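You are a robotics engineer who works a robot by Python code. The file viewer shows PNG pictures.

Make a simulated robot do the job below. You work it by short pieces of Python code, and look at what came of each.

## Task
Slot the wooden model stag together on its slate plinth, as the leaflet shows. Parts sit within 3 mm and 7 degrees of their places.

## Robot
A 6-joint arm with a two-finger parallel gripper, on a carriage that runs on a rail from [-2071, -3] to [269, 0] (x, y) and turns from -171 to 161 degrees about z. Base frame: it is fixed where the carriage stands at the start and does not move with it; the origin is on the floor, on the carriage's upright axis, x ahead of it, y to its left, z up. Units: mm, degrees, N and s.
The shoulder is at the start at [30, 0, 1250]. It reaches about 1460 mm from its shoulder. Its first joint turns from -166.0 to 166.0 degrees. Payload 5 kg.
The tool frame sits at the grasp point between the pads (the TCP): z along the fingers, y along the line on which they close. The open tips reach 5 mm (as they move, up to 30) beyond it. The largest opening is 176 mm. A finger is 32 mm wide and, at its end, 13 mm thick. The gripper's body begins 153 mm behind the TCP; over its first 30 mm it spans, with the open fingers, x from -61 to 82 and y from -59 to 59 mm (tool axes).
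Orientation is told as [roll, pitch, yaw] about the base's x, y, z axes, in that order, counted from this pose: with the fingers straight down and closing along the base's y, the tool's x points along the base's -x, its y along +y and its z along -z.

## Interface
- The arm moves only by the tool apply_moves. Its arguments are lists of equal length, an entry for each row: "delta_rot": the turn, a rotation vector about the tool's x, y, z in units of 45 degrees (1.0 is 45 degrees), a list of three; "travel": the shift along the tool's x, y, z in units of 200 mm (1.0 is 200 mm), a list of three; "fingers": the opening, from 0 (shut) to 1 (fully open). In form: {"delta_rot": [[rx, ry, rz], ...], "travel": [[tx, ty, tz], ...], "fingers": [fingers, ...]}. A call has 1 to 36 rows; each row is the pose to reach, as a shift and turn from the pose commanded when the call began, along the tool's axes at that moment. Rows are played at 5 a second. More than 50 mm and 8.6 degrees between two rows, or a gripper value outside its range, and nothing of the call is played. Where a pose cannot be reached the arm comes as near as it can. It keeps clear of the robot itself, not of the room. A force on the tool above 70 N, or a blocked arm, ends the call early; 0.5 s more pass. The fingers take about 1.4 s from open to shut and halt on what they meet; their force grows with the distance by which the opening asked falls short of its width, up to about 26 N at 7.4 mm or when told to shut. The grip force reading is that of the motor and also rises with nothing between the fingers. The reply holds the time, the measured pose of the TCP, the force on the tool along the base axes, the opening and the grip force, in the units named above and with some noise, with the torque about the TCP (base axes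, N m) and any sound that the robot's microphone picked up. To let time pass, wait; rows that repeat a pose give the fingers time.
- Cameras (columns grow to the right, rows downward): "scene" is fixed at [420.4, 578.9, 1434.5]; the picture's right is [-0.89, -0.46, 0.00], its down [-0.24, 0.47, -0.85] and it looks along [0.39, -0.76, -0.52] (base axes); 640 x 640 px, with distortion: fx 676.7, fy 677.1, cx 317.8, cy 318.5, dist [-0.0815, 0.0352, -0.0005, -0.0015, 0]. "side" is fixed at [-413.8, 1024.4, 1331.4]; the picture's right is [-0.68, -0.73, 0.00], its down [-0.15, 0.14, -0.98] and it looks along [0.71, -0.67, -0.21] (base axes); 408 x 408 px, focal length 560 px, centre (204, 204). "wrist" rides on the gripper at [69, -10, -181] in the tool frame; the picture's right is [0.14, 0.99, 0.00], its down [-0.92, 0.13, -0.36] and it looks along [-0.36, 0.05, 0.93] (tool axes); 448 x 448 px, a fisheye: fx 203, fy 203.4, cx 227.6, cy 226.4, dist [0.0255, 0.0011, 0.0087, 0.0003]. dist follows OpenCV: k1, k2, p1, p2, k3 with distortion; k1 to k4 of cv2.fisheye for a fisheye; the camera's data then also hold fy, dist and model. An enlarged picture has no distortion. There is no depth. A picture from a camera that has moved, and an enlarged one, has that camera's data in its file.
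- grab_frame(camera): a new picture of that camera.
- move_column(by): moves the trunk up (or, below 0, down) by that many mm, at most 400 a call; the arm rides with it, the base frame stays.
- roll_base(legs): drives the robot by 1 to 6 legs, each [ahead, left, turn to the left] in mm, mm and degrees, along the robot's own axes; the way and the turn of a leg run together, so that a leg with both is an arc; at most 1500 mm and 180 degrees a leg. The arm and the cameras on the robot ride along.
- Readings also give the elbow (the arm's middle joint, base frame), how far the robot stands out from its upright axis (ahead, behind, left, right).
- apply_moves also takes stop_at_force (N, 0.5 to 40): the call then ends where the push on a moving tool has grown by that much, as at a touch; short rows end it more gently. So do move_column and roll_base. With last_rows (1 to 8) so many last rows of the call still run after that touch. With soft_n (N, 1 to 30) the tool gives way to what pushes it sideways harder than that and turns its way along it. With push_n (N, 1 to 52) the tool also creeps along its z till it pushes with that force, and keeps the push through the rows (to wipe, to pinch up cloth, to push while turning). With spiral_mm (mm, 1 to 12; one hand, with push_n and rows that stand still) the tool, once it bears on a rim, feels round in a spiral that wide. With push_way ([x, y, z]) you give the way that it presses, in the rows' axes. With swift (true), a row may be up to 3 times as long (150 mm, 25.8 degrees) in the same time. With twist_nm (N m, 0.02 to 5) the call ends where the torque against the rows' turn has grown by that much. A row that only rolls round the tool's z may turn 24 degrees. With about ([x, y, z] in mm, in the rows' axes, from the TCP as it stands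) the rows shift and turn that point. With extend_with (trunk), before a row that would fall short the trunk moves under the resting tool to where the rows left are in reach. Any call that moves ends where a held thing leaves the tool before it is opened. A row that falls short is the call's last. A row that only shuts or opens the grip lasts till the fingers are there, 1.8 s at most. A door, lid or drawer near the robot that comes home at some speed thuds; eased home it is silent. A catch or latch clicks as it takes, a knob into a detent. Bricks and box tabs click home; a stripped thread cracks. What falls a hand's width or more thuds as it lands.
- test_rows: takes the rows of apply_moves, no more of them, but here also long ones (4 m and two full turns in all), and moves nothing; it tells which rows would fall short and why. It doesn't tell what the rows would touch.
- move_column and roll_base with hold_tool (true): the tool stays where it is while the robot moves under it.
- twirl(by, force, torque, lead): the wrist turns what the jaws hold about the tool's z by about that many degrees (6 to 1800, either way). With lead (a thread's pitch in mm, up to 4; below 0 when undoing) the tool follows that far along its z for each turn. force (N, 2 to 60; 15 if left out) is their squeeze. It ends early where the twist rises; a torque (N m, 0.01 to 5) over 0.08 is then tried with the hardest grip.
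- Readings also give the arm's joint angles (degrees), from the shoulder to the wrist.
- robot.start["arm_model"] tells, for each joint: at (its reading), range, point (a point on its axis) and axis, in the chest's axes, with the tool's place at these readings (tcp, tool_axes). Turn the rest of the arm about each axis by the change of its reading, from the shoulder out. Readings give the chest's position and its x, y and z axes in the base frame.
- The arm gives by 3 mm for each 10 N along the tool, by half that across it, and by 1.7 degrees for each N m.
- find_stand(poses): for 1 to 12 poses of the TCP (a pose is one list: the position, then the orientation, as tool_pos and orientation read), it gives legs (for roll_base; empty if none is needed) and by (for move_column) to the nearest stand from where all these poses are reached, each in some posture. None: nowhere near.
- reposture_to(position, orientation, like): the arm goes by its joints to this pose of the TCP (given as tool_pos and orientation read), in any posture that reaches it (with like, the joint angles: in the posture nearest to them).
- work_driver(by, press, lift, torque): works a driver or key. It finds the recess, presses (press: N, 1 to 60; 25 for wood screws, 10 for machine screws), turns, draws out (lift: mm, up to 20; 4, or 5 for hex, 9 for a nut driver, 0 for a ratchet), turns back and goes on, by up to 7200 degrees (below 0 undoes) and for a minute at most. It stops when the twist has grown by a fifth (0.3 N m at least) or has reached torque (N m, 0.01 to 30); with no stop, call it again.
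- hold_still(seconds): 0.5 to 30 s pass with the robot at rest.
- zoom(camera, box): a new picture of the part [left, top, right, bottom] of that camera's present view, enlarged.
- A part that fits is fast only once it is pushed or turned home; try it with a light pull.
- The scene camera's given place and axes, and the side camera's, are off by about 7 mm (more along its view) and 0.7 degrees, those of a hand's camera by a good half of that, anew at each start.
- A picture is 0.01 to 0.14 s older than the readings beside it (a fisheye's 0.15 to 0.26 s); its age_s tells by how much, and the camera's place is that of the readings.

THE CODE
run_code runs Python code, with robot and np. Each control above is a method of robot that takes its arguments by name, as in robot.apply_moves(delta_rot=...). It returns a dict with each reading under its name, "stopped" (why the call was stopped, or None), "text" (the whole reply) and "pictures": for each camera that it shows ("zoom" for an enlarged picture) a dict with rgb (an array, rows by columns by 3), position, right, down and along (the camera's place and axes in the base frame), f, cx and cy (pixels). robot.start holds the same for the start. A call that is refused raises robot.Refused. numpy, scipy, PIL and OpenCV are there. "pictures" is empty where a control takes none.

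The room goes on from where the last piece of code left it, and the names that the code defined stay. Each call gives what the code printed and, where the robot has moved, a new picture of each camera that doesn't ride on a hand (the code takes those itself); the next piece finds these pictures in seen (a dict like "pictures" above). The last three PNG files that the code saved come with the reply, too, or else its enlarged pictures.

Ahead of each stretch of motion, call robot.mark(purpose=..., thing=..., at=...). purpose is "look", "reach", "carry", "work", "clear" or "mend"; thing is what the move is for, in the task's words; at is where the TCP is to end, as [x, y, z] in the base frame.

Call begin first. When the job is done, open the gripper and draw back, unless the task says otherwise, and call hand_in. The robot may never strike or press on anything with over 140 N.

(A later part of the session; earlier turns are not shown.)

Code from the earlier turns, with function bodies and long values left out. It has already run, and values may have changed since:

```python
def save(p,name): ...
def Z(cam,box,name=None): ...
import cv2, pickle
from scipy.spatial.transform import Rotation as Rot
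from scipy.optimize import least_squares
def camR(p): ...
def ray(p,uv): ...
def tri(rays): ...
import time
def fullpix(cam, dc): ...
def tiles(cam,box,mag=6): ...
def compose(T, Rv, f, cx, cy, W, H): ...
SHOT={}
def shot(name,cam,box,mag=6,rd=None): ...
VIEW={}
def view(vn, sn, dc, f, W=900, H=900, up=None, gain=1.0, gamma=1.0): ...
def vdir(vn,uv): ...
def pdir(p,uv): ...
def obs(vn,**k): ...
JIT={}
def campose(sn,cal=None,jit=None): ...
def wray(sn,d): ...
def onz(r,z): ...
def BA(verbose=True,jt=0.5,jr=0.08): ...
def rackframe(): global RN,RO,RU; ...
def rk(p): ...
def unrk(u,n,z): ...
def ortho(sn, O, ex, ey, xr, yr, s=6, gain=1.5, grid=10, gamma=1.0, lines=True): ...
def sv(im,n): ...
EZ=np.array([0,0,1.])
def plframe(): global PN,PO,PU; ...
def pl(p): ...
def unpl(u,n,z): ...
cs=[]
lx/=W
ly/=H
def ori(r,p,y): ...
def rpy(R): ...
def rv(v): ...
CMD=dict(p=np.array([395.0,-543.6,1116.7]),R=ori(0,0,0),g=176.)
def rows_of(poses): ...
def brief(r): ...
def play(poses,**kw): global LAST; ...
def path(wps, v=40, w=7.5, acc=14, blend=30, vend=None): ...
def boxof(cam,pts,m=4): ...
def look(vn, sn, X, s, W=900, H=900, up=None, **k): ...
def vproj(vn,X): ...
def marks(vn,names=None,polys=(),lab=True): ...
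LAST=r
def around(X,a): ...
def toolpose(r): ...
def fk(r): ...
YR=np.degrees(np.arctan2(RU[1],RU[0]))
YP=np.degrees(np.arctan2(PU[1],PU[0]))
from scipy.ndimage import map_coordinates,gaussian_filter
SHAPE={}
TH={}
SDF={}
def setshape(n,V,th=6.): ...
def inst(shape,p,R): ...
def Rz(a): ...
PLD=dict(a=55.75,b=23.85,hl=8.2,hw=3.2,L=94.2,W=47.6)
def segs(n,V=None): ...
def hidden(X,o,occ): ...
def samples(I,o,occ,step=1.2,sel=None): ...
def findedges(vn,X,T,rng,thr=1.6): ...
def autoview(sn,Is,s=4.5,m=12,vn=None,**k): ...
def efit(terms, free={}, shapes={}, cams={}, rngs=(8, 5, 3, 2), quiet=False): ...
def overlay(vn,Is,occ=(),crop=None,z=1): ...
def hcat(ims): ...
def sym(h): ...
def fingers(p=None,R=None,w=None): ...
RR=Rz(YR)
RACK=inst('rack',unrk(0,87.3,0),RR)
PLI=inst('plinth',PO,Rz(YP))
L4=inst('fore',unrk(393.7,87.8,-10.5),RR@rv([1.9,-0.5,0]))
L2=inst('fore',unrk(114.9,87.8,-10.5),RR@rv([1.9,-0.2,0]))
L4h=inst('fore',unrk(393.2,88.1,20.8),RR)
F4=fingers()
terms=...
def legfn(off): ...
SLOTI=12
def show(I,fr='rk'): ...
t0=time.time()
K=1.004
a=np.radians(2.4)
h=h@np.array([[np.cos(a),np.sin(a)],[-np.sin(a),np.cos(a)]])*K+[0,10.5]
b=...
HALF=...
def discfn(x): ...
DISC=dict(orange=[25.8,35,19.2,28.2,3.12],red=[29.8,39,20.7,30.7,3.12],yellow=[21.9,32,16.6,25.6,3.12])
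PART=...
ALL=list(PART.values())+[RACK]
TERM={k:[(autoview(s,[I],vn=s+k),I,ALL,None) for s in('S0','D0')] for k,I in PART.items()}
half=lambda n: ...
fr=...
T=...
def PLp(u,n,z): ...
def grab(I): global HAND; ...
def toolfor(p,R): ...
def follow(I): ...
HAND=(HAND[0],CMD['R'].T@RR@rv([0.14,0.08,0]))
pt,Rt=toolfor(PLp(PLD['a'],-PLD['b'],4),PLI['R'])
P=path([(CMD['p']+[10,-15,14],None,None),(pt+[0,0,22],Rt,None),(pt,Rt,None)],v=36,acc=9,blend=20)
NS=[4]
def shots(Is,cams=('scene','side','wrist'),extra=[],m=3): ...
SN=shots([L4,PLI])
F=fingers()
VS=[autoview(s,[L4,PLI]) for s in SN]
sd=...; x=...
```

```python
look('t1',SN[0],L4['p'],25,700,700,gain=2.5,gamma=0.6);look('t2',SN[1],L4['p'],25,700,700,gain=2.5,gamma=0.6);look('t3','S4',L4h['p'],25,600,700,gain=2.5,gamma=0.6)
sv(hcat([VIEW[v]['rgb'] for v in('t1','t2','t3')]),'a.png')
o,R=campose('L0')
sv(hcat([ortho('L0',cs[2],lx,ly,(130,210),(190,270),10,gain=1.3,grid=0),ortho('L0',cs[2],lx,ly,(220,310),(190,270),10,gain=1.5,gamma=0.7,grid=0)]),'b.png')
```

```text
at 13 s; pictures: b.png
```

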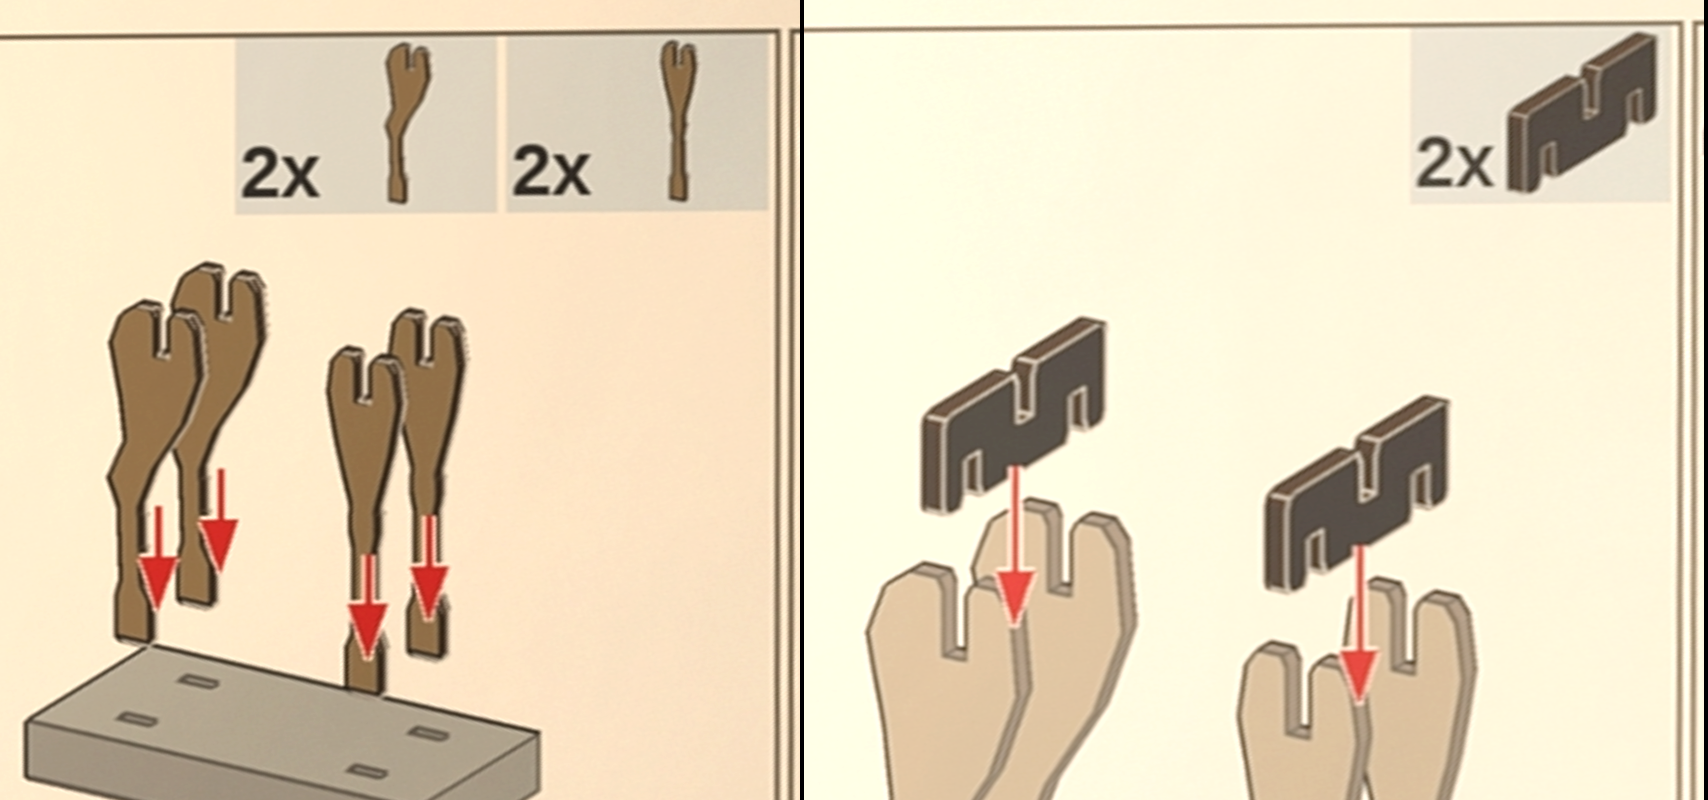

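View /workdir/runs/start0/a.png

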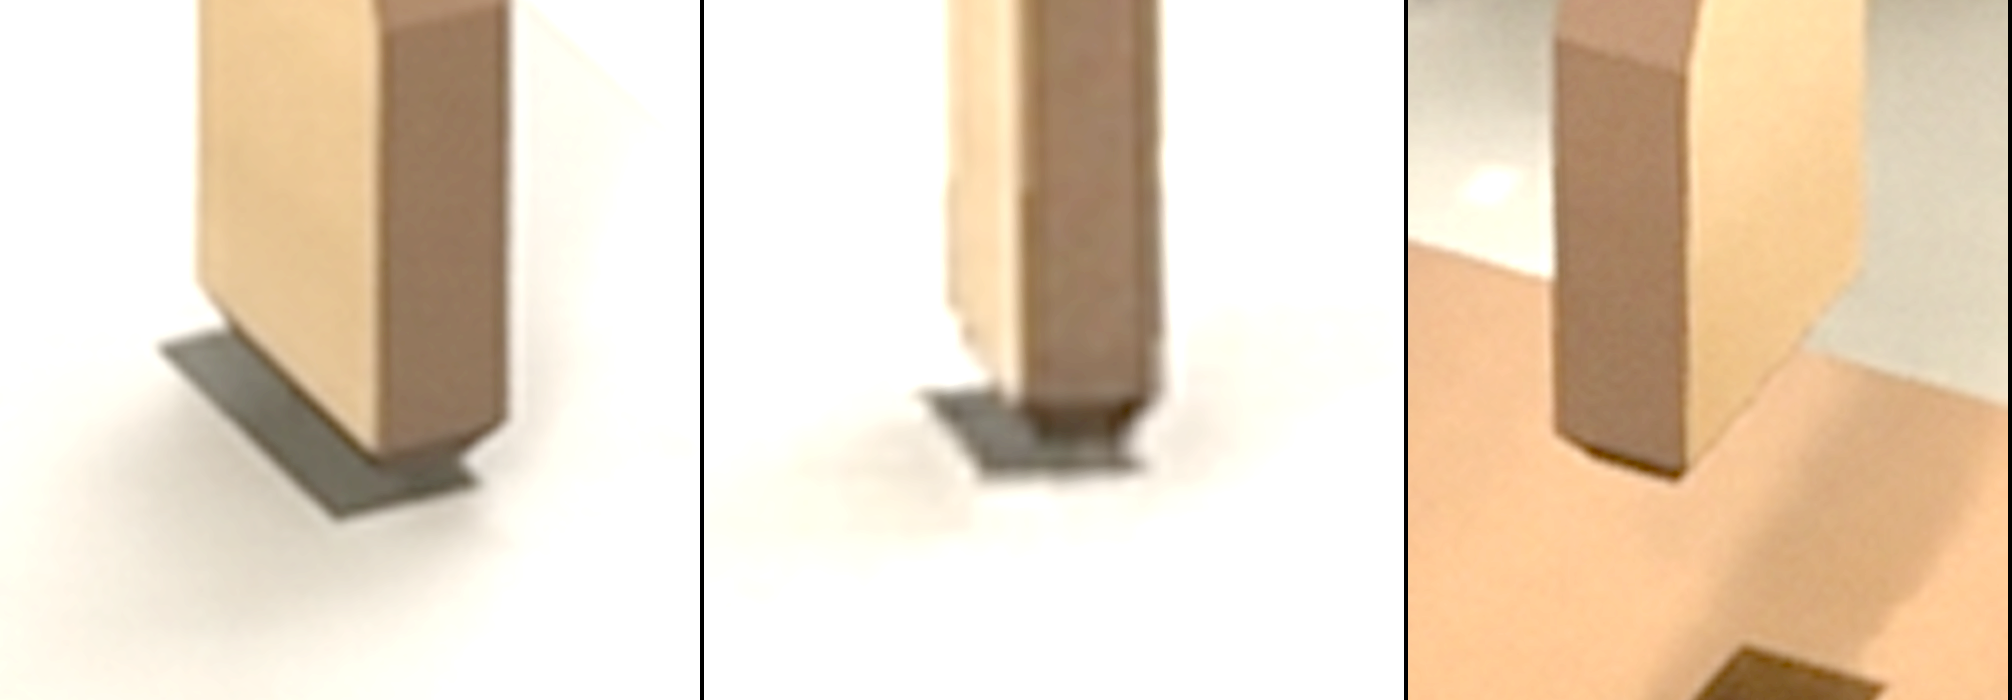

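```python
NI=[0]
def out(im):
    NI[0]+=1;sv(im,'o%03d.png'%NI[0])
def down(p,R,d,step=1.5,g=None):
    n=int(np.ceil(abs(d)/step));return [(p-EZ*d*(i+1)/n,R,CMD['g'] if g is None else g) for i in range(n)]
def locate(I,cams=('scene','side'),sig=[2,2,2,.7,.7,.7],rngs=(10,6,3,2),zs=None,pic=True,crop=None,others=[],sel=None):
    # find a part again near its guessed pose; zs: heights to try first
    global SN,VS,F
    ex=[I['p']+EZ*z for z in (zs if zs is not None else [0])];top=(segs(I['shape']).reshape(-1,3)@I['R'].T+I['p']);ex+=list(top+EZ*(max(zs) if zs is not None else 0))
    SN=shots([I]+others,cams,extra=ex);F=fingers(np.array(LAST['tool_pos']) if zs is not None else None);VS=[autoview(s,[I]+others,m=25 if zs is not None else 12) for s in SN]
    if zs is not None:
        p0=I['p'].copy();sc=[]
        for z in zs:
            I['p']=p0+EZ*z;c=0
            for v in VS[:2]:
                ei,t,X,T=samples(I,campose(VIEW[v]['sn'])[0],ALL+F);k=np.abs(T[:,2])<0.9;ok,q,nr,w=findedges(v,X[k],T[k],3);c+=(w*ok).mean()
            sc.append(c)
        I['p']=p0+EZ*zs[int(np.argmax(gaussian_filter(np.array(sc),0.7)))]
    x,sd=efit([(v,I,ALL+F,sel) for v in VS[:2]],[(I,sig)],rngs=rngs);print(I['shape'],'on plinth',show(I,'pl'))
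    if pic: out(hcat([overlay(v,[I]+others,ALL+F,crop=None if crop is None else (I['p']+I['R']@np.array(crop[0],float),crop[1],crop[2])) for v in VS[:2]]))
ALL.append(inst('plbox',PLI['p'],PLI['R']))
grab(L4);HAND=(HAND[0]+CMD['R'].T@PLI['R']@np.array([-0.1,0.05,0]),HAND[1])
pt,Rt=toolfor(PLp(PLD['a'],-PLD['b'],3),PLI['R'])
robot.mark(purpose='work',thing='first fore leg',at=(pt-[0,0,16]).tolist())
P=path([(pt,Rt,None)],v=1.5,acc=2)+down(pt,Rt,26)
r=play(P,stop_at_force=10);print(r['text'])
L4['p']=PLp(PLD['a'],-PLD['b'],0);L4['R']=PLI['R'].copy()
locate(L4,zs=np.arange(-22,3,1.))
```

```text
t 17.8 pos [925.4, -411.9, 945.6] ori [-0.5, 0.3, -36.4] F [-0.7, -0.3, 1.0] M [-0.04, 0.01, 0.02] w 6.1 gf 24.8 stop stopped in row 21: the force on the tool changed by as much as was asked; the commanded pose now lies on the row's line, as far along as the tool got
    {"joints allow a turn about the tool's z of": [160.0, -180.0], 'stopped in row 21': "the force on the tool changed by as much as was asked; the commanded pose now lies on the row's line, as far along as the tool got"}
   !! commanded pose uncertain
    meas-cmd [-0.89  0.64  5.65] [0.15 0.31 0.21]
t: 17.8
tool_pos: [925.4, -411.9, 945.6]
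orientation: [-0.5, 0.3, -36.4]
wrist_force: [-0.7, -0.3, 1.0]
moment: [-0.04, 0.01, 0.02]
gripper_width: 6.1
grasp_force: 24.8
joint angles: [29.2, 49.9, 0.0, 94.1, -0.8, 36.3, 7.7]
elbow: [660.1, -259.4, 1633.6]
joints allow a turn about the tool's z of: [160.0, -180.0]
trunk travel left (down, up): [-217.0, 133.0]
robot x, y, heading: [167.8, 1.7, -0.3]
stands out: [833.0, 2470.0, 354.0, 481.0]
chest position: [168.9, 1.4, 1250.5]
chest axes: [[1.0, -0.0018, 0.0001], [0.0018, 1.0, 0.0], [-0.0001, 0.0, 1.0]]
stopped in row 21: the force on the tool changed by as much as was asked; the commanded pose now lies on the row's line, as far along as the tool got
S6_v/fore n=252 e=0.14 | D6_v/fore n=277 e=0.30
fore on plinth [ 55.66 -24.02 -15.58  -0.18   0.26   0.24]
at 18 s; pictures: scene, side, o001.png
```

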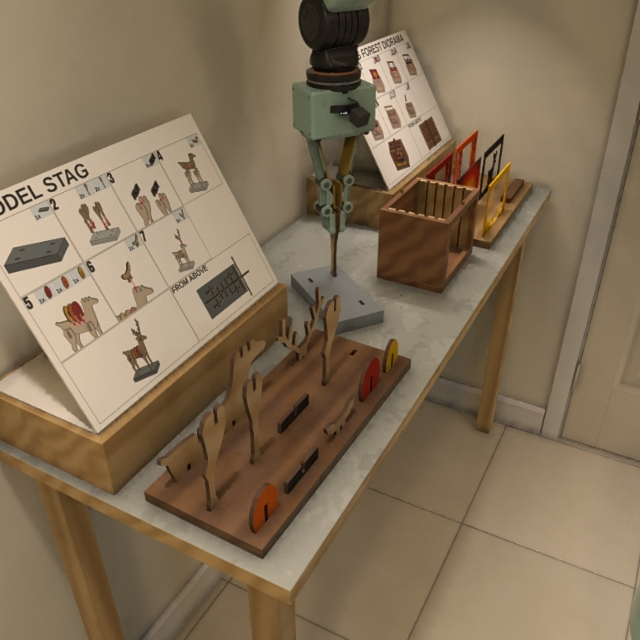

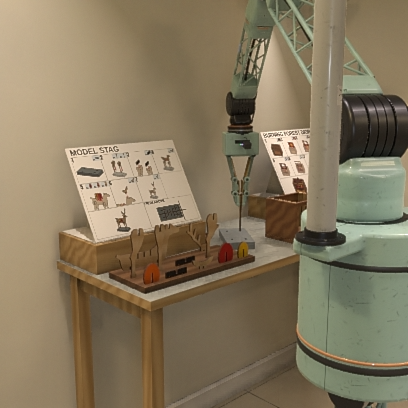

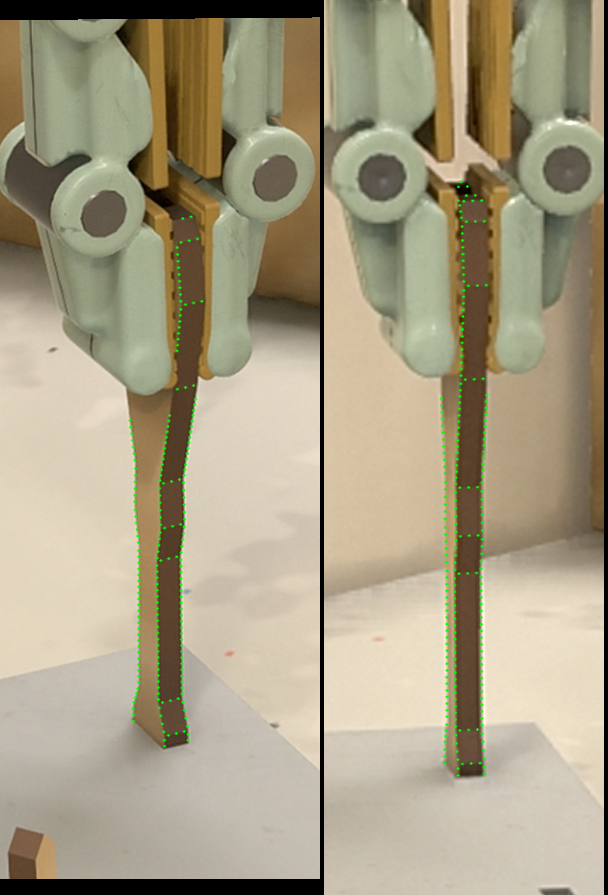

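```python
a=ortho('W5',PLI['p'],PLI['R'][:,0],PLI['R'][:,1],(-70,-40),(-32,32),15,gain=3,gamma=0.6,grid=5,lines=False)
b=ortho('L0',cs[2],lx,ly,(78,140),(6,66),16,gain=1.2,grid=0)
out(hcat([a,b]));print(pl(campose('W5')[0]))
```

```text
[-20.91 -35.08 325.02]
at 18 s; pictures: o002.png
```

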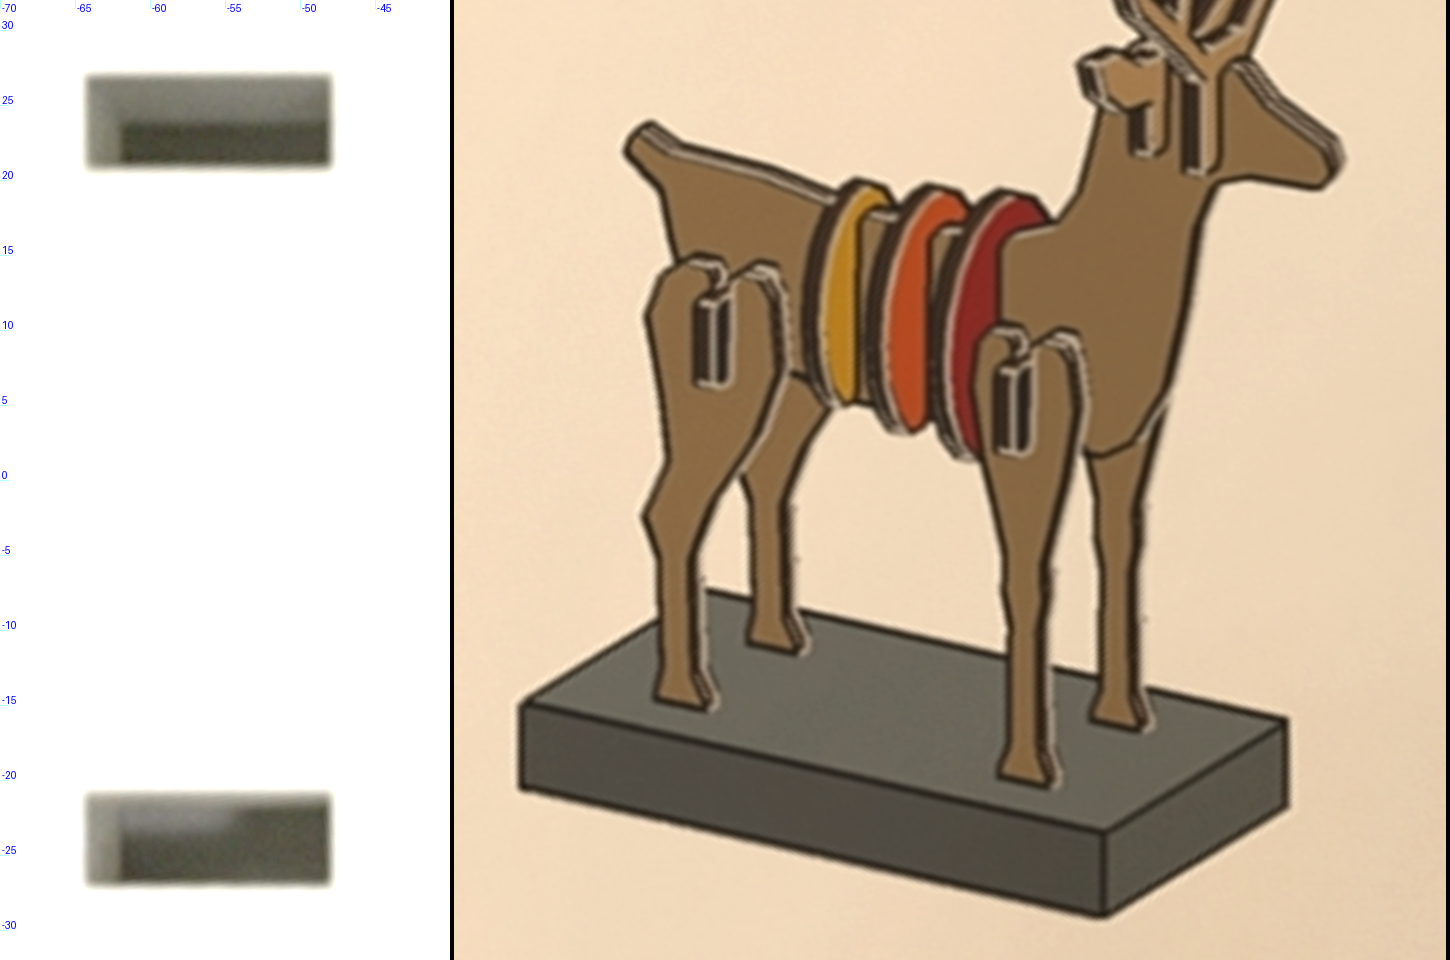

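```python
CMD['p'][2]=LAST['tool_pos'][2]
r=play([(CMD['p'].copy(),CMD['R'],0)]*5,push_n=20);print(r['text'])
locate(L4,pic=False)
```

```text
t 18.9 pos [926.8, -412.8, 946.2] ori [-0.7, -0.1, -36.4] F [-0.1, 0.9, 19.1] M [0.07, -0.01, 0.02] w 6.1 gf 24.7 stop None
    {'mean force': [-0.55, 1.1, 15.68], "joints allow a turn about the tool's z of": [160.0, -180.0]}
   !! commanded pose uncertain
    meas-cmd [ 0.51 -0.26  0.6 ] [-0.25  0.11  0.21]
t: 18.9
tool_pos: [926.8, -412.8, 946.2]
orientation: [-0.7, -0.1, -36.4]
wrist_force: [-0.1, 0.9, 19.1]
mean force: [-0.55, 1.1, 15.68]
moment: [0.07, -0.01, 0.02]
gripper_width: 6.1
grasp_force: 24.7
joint angles: [29.2, 49.9, 0.0, 94.4, -1.1, 35.6, 7.9]
elbow: [660.1, -259.4, 1633.6]
joints allow a turn about the tool's z of: [160.0, -180.0]
trunk travel left (down, up): [-217.0, 133.0]
robot x, y, heading: [167.8, 1.7, -0.3]
stands out: [831.0, 2470.0, 355.0, 481.0]
chest position: [167.3, -0.0, 1250.3]
chest axes: [[1.0, -0.0018, 0.0006], [0.0018, 1.0, -0.0003], [-0.0006, 0.0003, 1.0]]
S7_v/fore n=264 e=0.18 | D7_v/fore n=281 e=0.32
fore on plinth [ 55.26 -23.93 -15.62   0.05   0.71   0.24]
at 19 s; pictures: scene, side, 147_zoom.png, 148_zoom.png
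```

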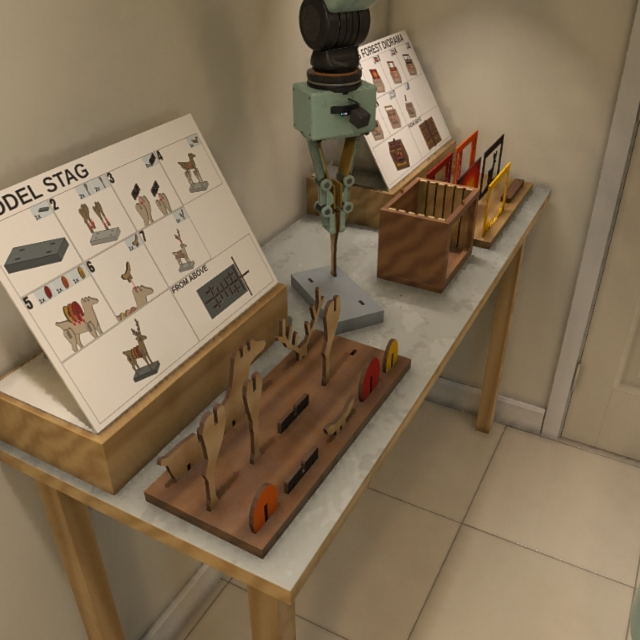

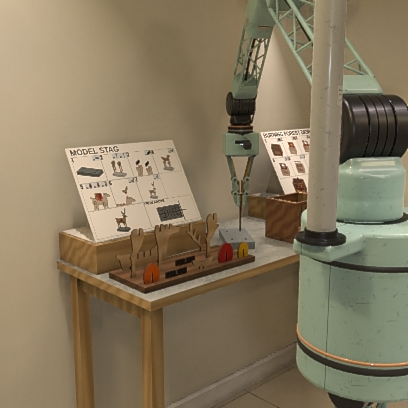

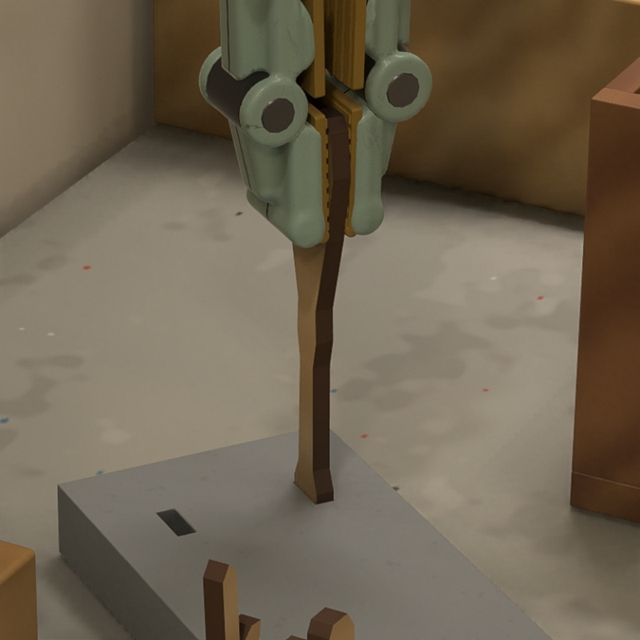

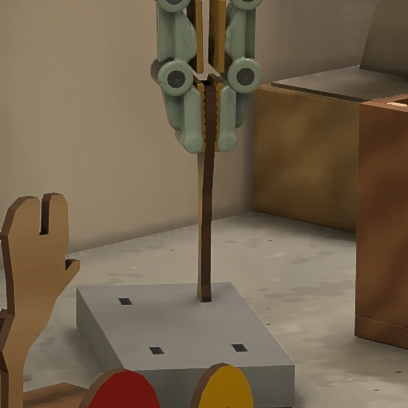

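```python
def rel(d,n=1,hold=2,g=None,**kw):
    p=CMD['p'].copy();g=CMD['g'] if g is None else g
    P=[(p+np.array(d,float)*(i+1)/n,CMD['R'],g) for i in range(n)];return play(P+[P[-1]]*hold,**kw)
CMD['p'][2]-=5.7
r=rel([0,0,2.5],1,2)
fz=r['wrist_force'][2]
if fz>-2: r=rel([0,0,(fz+3)*0.3],2,3)
locate(L4,crop=((0,0,30),200,300))
```

```text
t 19.6 pos [926.6, -413.1, 946.2] ori [-0.6, -0.1, -36.4] F [0.4, 0.6, 14.6] M [0.11, -0.03, 0.0] w 6.1 gf 24.5 stop None
    {'mean force': [0.0, 1.33, 14.34], "joints allow a turn about the tool's z of": [160.0, -180.0]}
    meas-cmd [ 0.31 -0.56  3.8 ] [-0.17  0.05  0.21]
t 20.8 pos [926.4, -412.7, 946.4] ori [-0.7, -0.2, -36.4] F [0.1, 0.5, -0.9] M [0.03, -0.17, -0.04] w 6.1 gf 24.6 stop None
    {'mean force': [0.69, 0.34, 0.74], "joints allow a turn about the tool's z of": [160.0, -180.0]}
    meas-cmd [ 0.11 -0.16 -1.28] [-0.31  0.03  0.21]
S8_v/fore n=271 e=0.17 | D8_v/fore n=286 e=0.40
fore on plinth [ 55.3  -23.86 -15.41   0.15   0.67   0.21]
at 21 s; pictures: scene, side, o003.png
```

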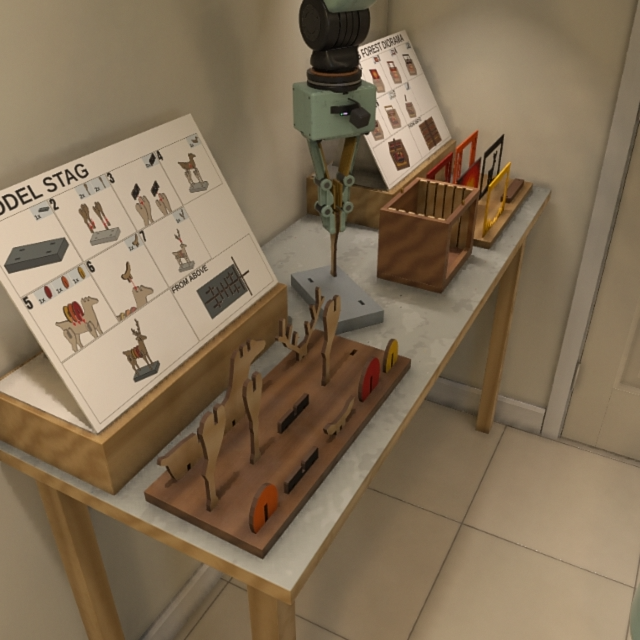

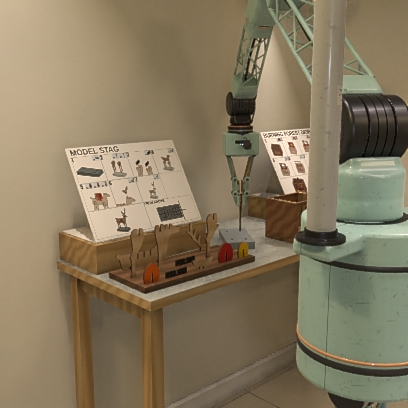

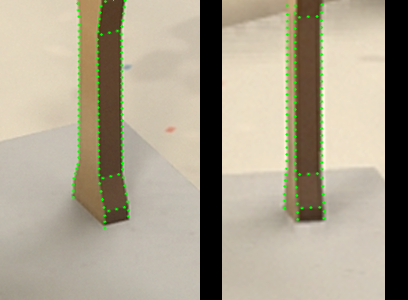

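```python
r=rel([0,0,1.0],1,3)
locate(L4,crop=((0,0,30),200,300))
```

```text
t 21.7 pos [926.4, -413.6, 945.6] ori [-0.6, -0.1, -36.4] F [0.5, 0.2, 0.1] M [0.09, -0.17, 0.03] w 6.1 gf 25.1 stop None
    {'mean force': [0.99, 0.71, -0.32], "joints allow a turn about the tool's z of": [160.0, -180.0]}
    meas-cmd [ 0.11 -1.06 -3.08] [-0.17  0.05  0.21]
S9_v/fore n=271 e=0.14 | D9_v/fore n=290 e=0.38
fore on plinth [ 55.48 -23.91 -15.47   0.43   0.69   0.17]
at 22 s; pictures: scene, side, o004.png
```

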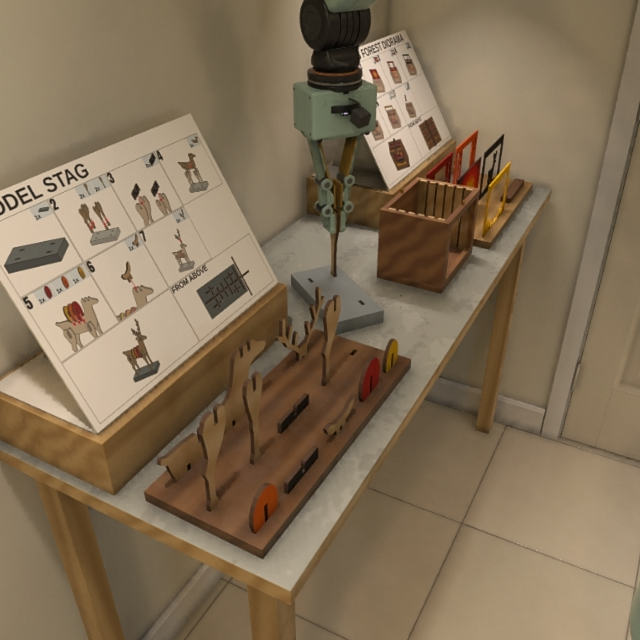

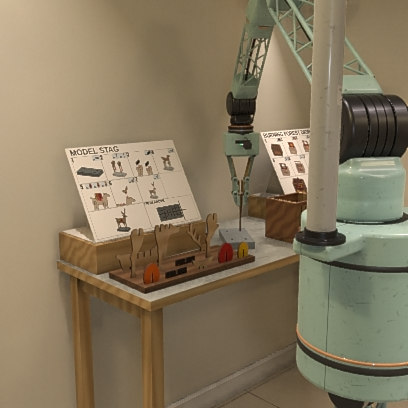

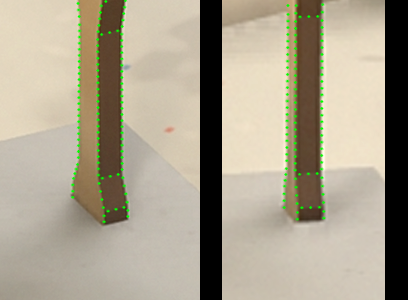

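```python
r=rel([0,0,2.0],3,2,stop_at_force=3)
locate(L4,crop=((0,0,30),200,300))
```

```text
t 22.9 pos [925.2, -412.8, 947.2] ori [-0.7, 0.0, -36.4] F [1.0, 0.1, -0.3] M [0.03, -0.04, -0.02] w 6.1 gf 24.7 stop None
    {'mean force': [0.41, 0.42, -0.35], "joints allow a turn about the tool's z of": [160.0, -180.0]}
    meas-cmd [-1.09 -0.26 -3.48] [-0.19  0.19  0.21]
S10_v/fore n=282 e=0.15 | D10_v/fore n=302 e=0.36
fore on plinth [ 55.59 -23.99 -13.25   0.28   0.46   0.2 ]
at 23 s; pictures: scene, side, o005.png
```

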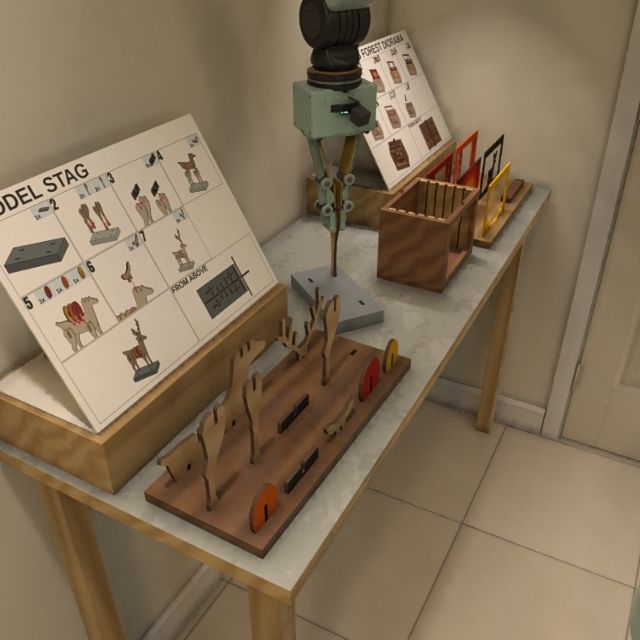

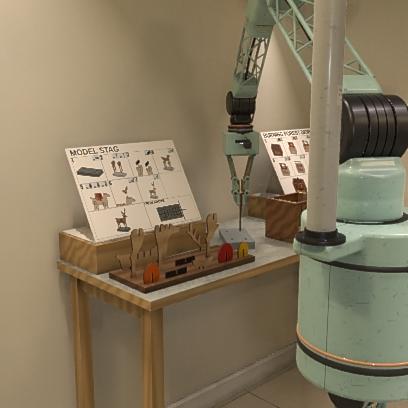

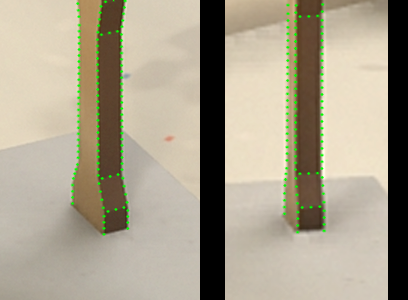

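```python
CMD['p'][2]-=2.6
r=rel(-0.6*PLI['R'][:,0]-EZ*5.5,4,2)
locate(L4,crop=((0,0,30),200,300))
```

```text
t 24.4 pos [926.1, -413.8, 945.4] ori [-0.6, 0.0, -36.5] F [1.9, -0.6, 7.5] M [0.1, -0.04, 0.03] w 6.1 gf 24.9 stop None
    {'mean force': [0.64, 0.21, 6.36], "joints allow a turn about the tool's z of": [160.0, -180.0]}
    meas-cmd [ 0.29 -1.62  2.82] [-0.11  0.13  0.11]
S11_v/fore n=249 e=0.16 | D11_v/fore n=275 e=0.39
fore on plinth [ 55.55 -23.95 -15.62   0.26   0.49   0.08]
at 24 s; pictures: scene, side, o006.png
```

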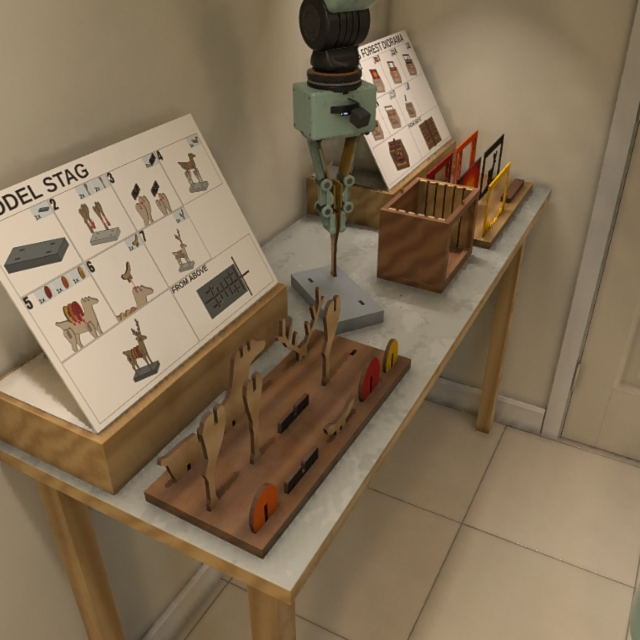

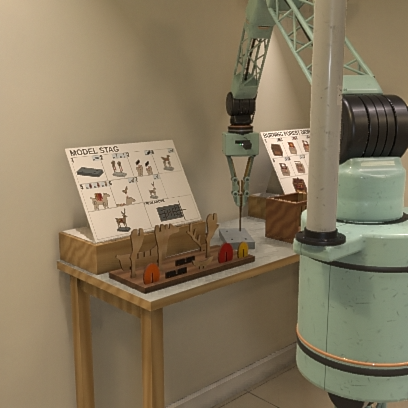

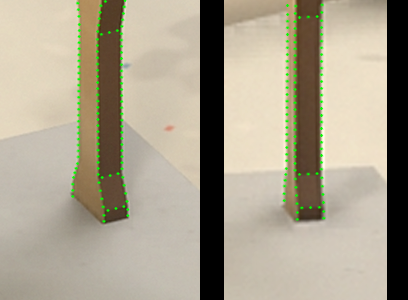

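```python
def release(thing,ease=1.5,g=22,up=62):
    robot.mark(purpose='clear',thing=thing,at=(CMD['p']+EZ*up).tolist())
    p=CMD['p']+EZ*ease
    return play([(p,CMD['R'],CMD['g']),(p,CMD['R'],g),(p,CMD['R'],g)])
def goto(G,RG,ztop,g=22,z2=None,blend=25,v=40):
    p=CMD['p'];z2=ztop if z2 is None else z2
    P=path([([p[0],p[1],ztop],None,None),([G[0],G[1],z2],RG,g),(G,RG,g)],v=v,acc=9,blend=blend);return P+[P[-1]]
release('first fore leg')
G=unrk(114.4,87.5,126);RG=ori(0,0,YR-0.15)
robot.mark(purpose='reach',thing='second fore leg',at=G.tolist())
r=play(goto(G,RG,1035,24,blend=28,v=34))
locate(L4,sig=[1,1,1,1.5,1.5,1.5],rngs=(14,8,4,2))
SN=shots([],('wrist','scene'),extra=around(G-[0,0,15],[25,25,25]))
look('t1',SN[0],G-[0,0,30],8,500,500,gain=1.6);look('t2',SN[1],G-[0,0,20],5,500,500,gain=1.6);out(hcat([VIEW[v]['rgb'] for v in('t1','t2')]))
```

```text
t 25.2 pos [925.8, -412.6, 945.1] ori [-0.4, 0.1, -36.6] F [1.0, -0.9, -0.6] M [-0.02, 0.01, -0.01] w 21.7 gf 0.1 stop None
    {'mean force': [-0.11, -0.41, -0.13], "joints allow a turn about the tool's z of": [160.0, -180.0]}
    meas-cmd [-0.01 -0.42  1.02] [0.11 0.09 0.01]
t 30.7 pos [791.5, 64.4, 942.3] ori [-0.3, 0.0, -91.4] F [-0.4, 0.2, 0.4] M [-0.01, 0.04, 0.0] w 21.7 gf 0.2 stop None
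    {"joints allow a turn about the tool's z of": [70.0, -270.0]}
    meas-cmd [ 0.01 -1.24 -1.04] [0.01 0.3  0.07]
S12_v/fore n=419 e=0.17 | D12_v/fore n=412 e=0.37
fore on plinth [ 55.49 -23.95 -15.59   0.09   0.04   0.15]
at 31 s; pictures: scene, side, o007.png, o008.png
```

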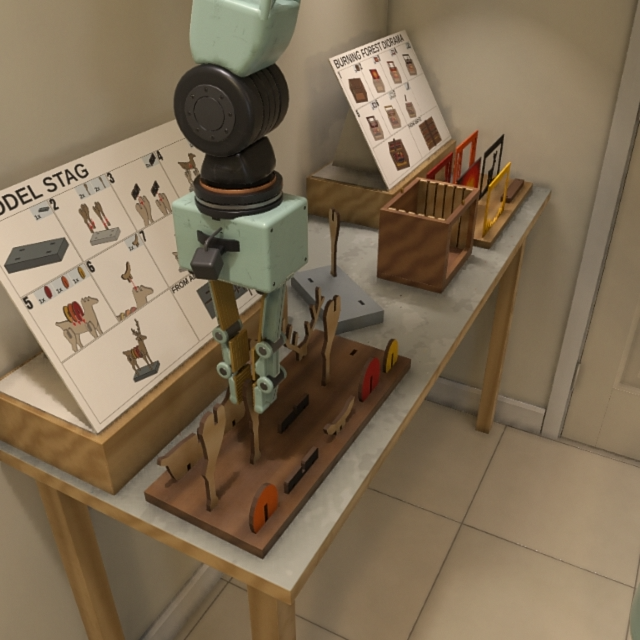

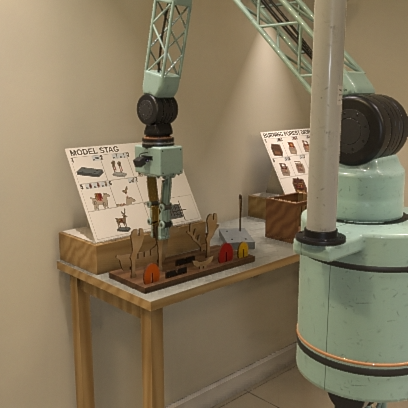

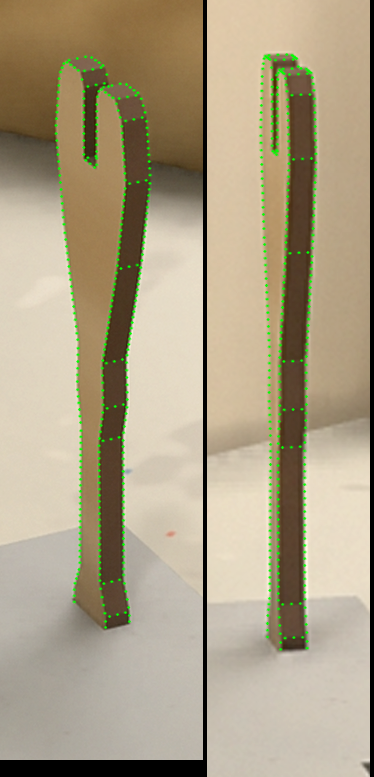

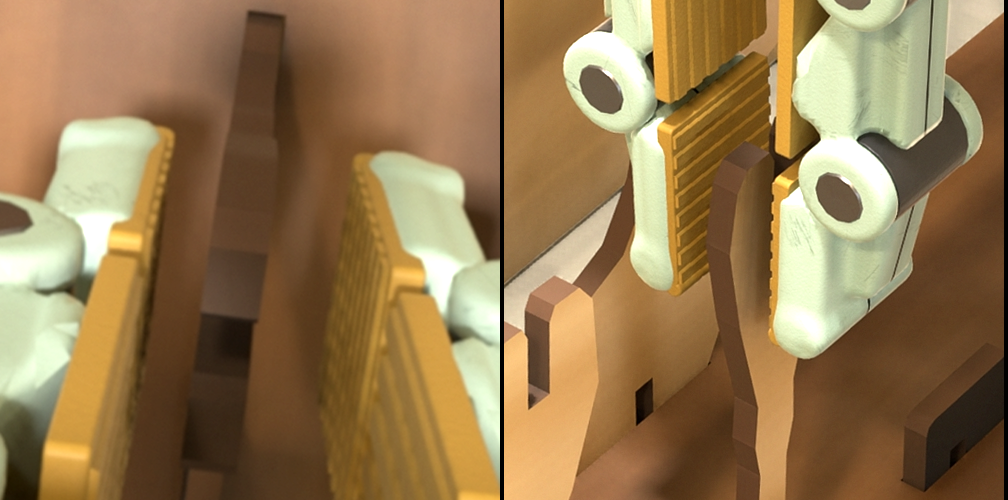

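```python
def shut(): return play([(CMD['p'].copy(),CMD['R'],0)]*2)
def wristfit(I,refs=[],sig=[2,2,2,.7,.7,.7],crop=((0,0,0),200,260),z=2,sel=None,rngs=(14,8,4,2)):
    global SN,VS,F
    SN=shots([I]+refs,('scene','side'));SN+=shots([I,PLI]+refs,('wrist',));F=fingers()
    VS=[autoview(s,[I]+refs) for s in SN[:2]]+[autoview(SN[2],[I,PLI]+refs)]
    efit([(VS[2],J,ALL+F,None) for J in [PLI]+refs],cams={SN[2]:[.8,.8,.8,.15,.15,.15]},rngs=(14,8,4,2),quiet=True)
    efit([(v,I,ALL+F,sel) for v in VS[:2]],[(I,sig)],rngs=rngs,quiet=True);print('fixed only',show(I,'pl'))
    efit([(v,I,ALL+F,sel) for v in VS]+[(VS[2],J,ALL+F,None) for J in [PLI]+refs],[(I,sig)],cams={SN[2]:[.8,.8,.8,.15,.15,.15]},rngs=(4,3,2));print('all',show(I,'pl'),'jit',JIT[SN[2]])
    out(hcat([overlay(v,[I,PLI]+refs,ALL+F,crop=(I['p']+I['R']@np.array(crop[0],float),crop[1],crop[2]),z=z) for v in VS]))
r=shut();assert 5<r['gripper_width']<7.5
L2['R']=RR.copy();L2['p']=unrk(114.35,87.5,-10.5);grab(L2)
OFF=np.array([2.0,0.5,0]);
pt,Rt=toolfor(PLp(PLD['a']+OFF[0],PLD['b']+OFF[1],6),PLI['R']@rv([-0.35,0,-0.1]))
robot.mark(purpose='carry',thing='second fore leg',at=pt.tolist())
P=path([(G+EZ*60,None,None),(unrk(240,100,296),ori(0,0,YR+18),None),(pt+EZ*100,Rt,None),(pt,Rt,None)],v=36,acc=7,blend=40)
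print(len(P),[np.round(rk(p[0])-rk(G),1).tolist() for p in P[:5]])
r=play(P+[P[-1]])
follow(L2);wristfit(L2,[L4])
```

```text
t 31.6 pos [791.5, 64.3, 942.3] ori [-0.3, 0.0, -91.4] F [0.8, 0.3, 0.1] M [-0.02, -0.01, 0.02] w 6.3 gf 25.1 stop None
    {'mean force': [-0.05, -0.17, 0.37], "joints allow a turn about the tool's z of": [70.0, -270.0]}
    meas-cmd [ 0.01 -1.34 -1.04] [0.01 0.3  0.07]
24 [[0.0, 0.0, 4.2], [0.0, 0.0, 15.3], [0.1, 0.0, 33.3], [5.0, 0.5, 56.0], [22.6, 2.3, 79.8]]
t 36.9 pos [954.4, -375.8, 967.4] ori [-0.4, 0.0, -36.6] F [0.2, -0.6, -0.3] M [0.01, 0.01, -0.03] w 6.3 gf 24.4 stop None
    {"joints allow a turn about the tool's z of": [160.0, -180.0]}
    meas-cmd [-0.42 -1.82 -0.8 ] [-0.03  0.08  0.06]
fixed only [54.72 23.2   5.12  0.28 -0.03  0.1 ]
S14_v/fore n=346 e=0.21 | D14_v/fore n=381 e=0.34 | W15_v/fore n=231 e=0.35 | W15_v/plinth n=202 e=0.28 | W15_v/fore n=413 e=0.23
all [54.72 23.19  5.08  0.29  0.03 -0.02] jit [-0.13 -1.5  -2.45  0.03  0.06 -0.09]
at 37 s; pictures: scene, side, o009.png
```

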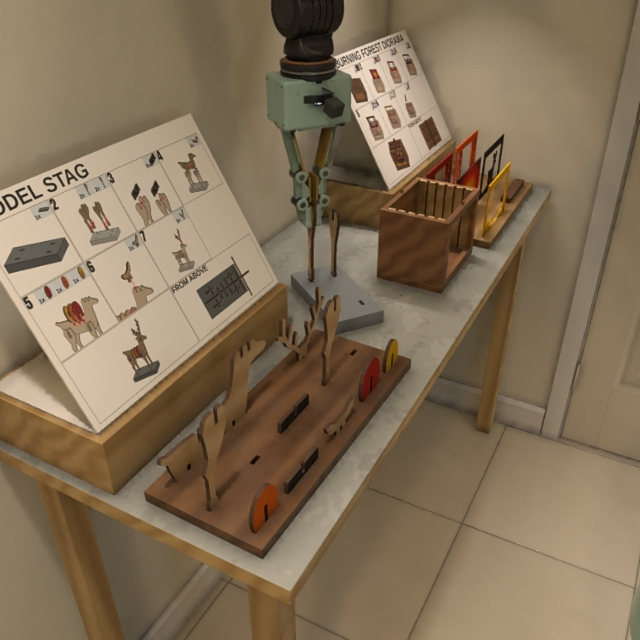

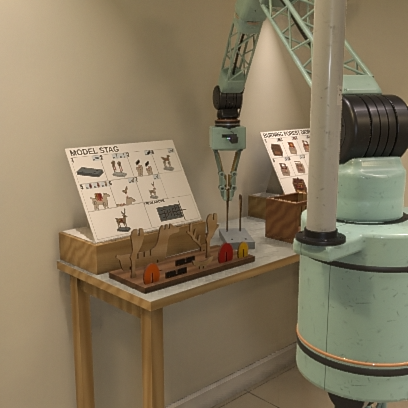

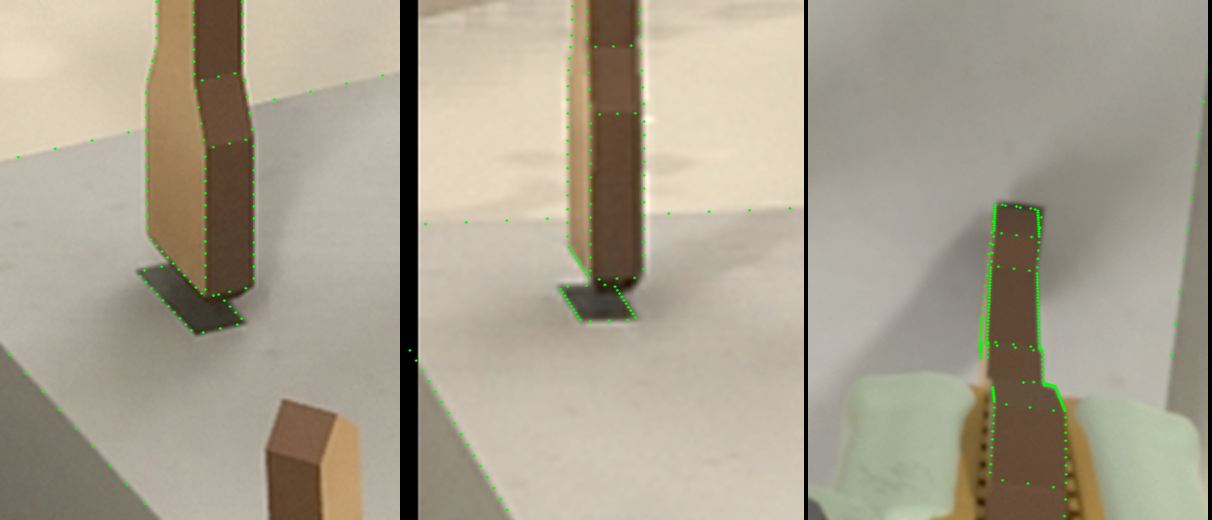

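```python
CMD['p']=CMD['p']+[0,-1.5,-1.0]
def insert(I,p,R,thing,press=3.0,guard=14,first=2.0,step=2.0):
    grab(I);h=I['p'][2]-p[2];pt,Rt=toolfor(p+EZ*(h-first),R)
    robot.mark(purpose='work',thing=thing,at=(pt-EZ*(h-first)).tolist())
    P=path([(pt,Rt,None)],v=1.5,acc=2)+down(pt,Rt,h-first,step)+down(pt-EZ*(h-first),Rt,press,1.2)
    r=play(P+[P[-1]]*2,stop_at_force=guard)
    if r['stopped']:
        CMD['p'][2]=r['tool_pos'][2];follow(I);locate(I,zs=np.arange(-4,8,1.))
    else:
        I['p']=p.copy();I['R']=R.copy();locate(I,zs=np.arange(-2,6,1.))
    return r
r=insert(L2,PLp(55.7,23.85,-15.6),PLI['R'],'second fore leg')
```

```text
t 39.2 pos [955.8, -374.8, 964.8] ori [-0.4, 0.0, -36.6] F [-0.8, 0.2, -0.8] M [-0.01, 0.01, -0.02] w 6.3 gf 24.5 stop stopped in row 9: the force on the tool changed by as much as was asked; the commanded pose now lies on the row's line, as far along as the tool got
    {"joints allow a turn about the tool's z of": [160.0, -180.0], 'stopped in row 9': "the force on the tool changed by as much as was asked; the commanded pose now lies on the row's line, as far along as the tool got"}
   !! commanded pose uncertain
    meas-cmd [-0.58  0.13 21.29] [ 0.22 -0.07  0.04]
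S16_v/fore n=360 e=0.12 | D16_v/fore n=371 e=0.38
fore on plinth [54.81 25.07  1.96  0.21 -0.01  0.25]
at 39 s; pictures: scene, side, o010.png
```

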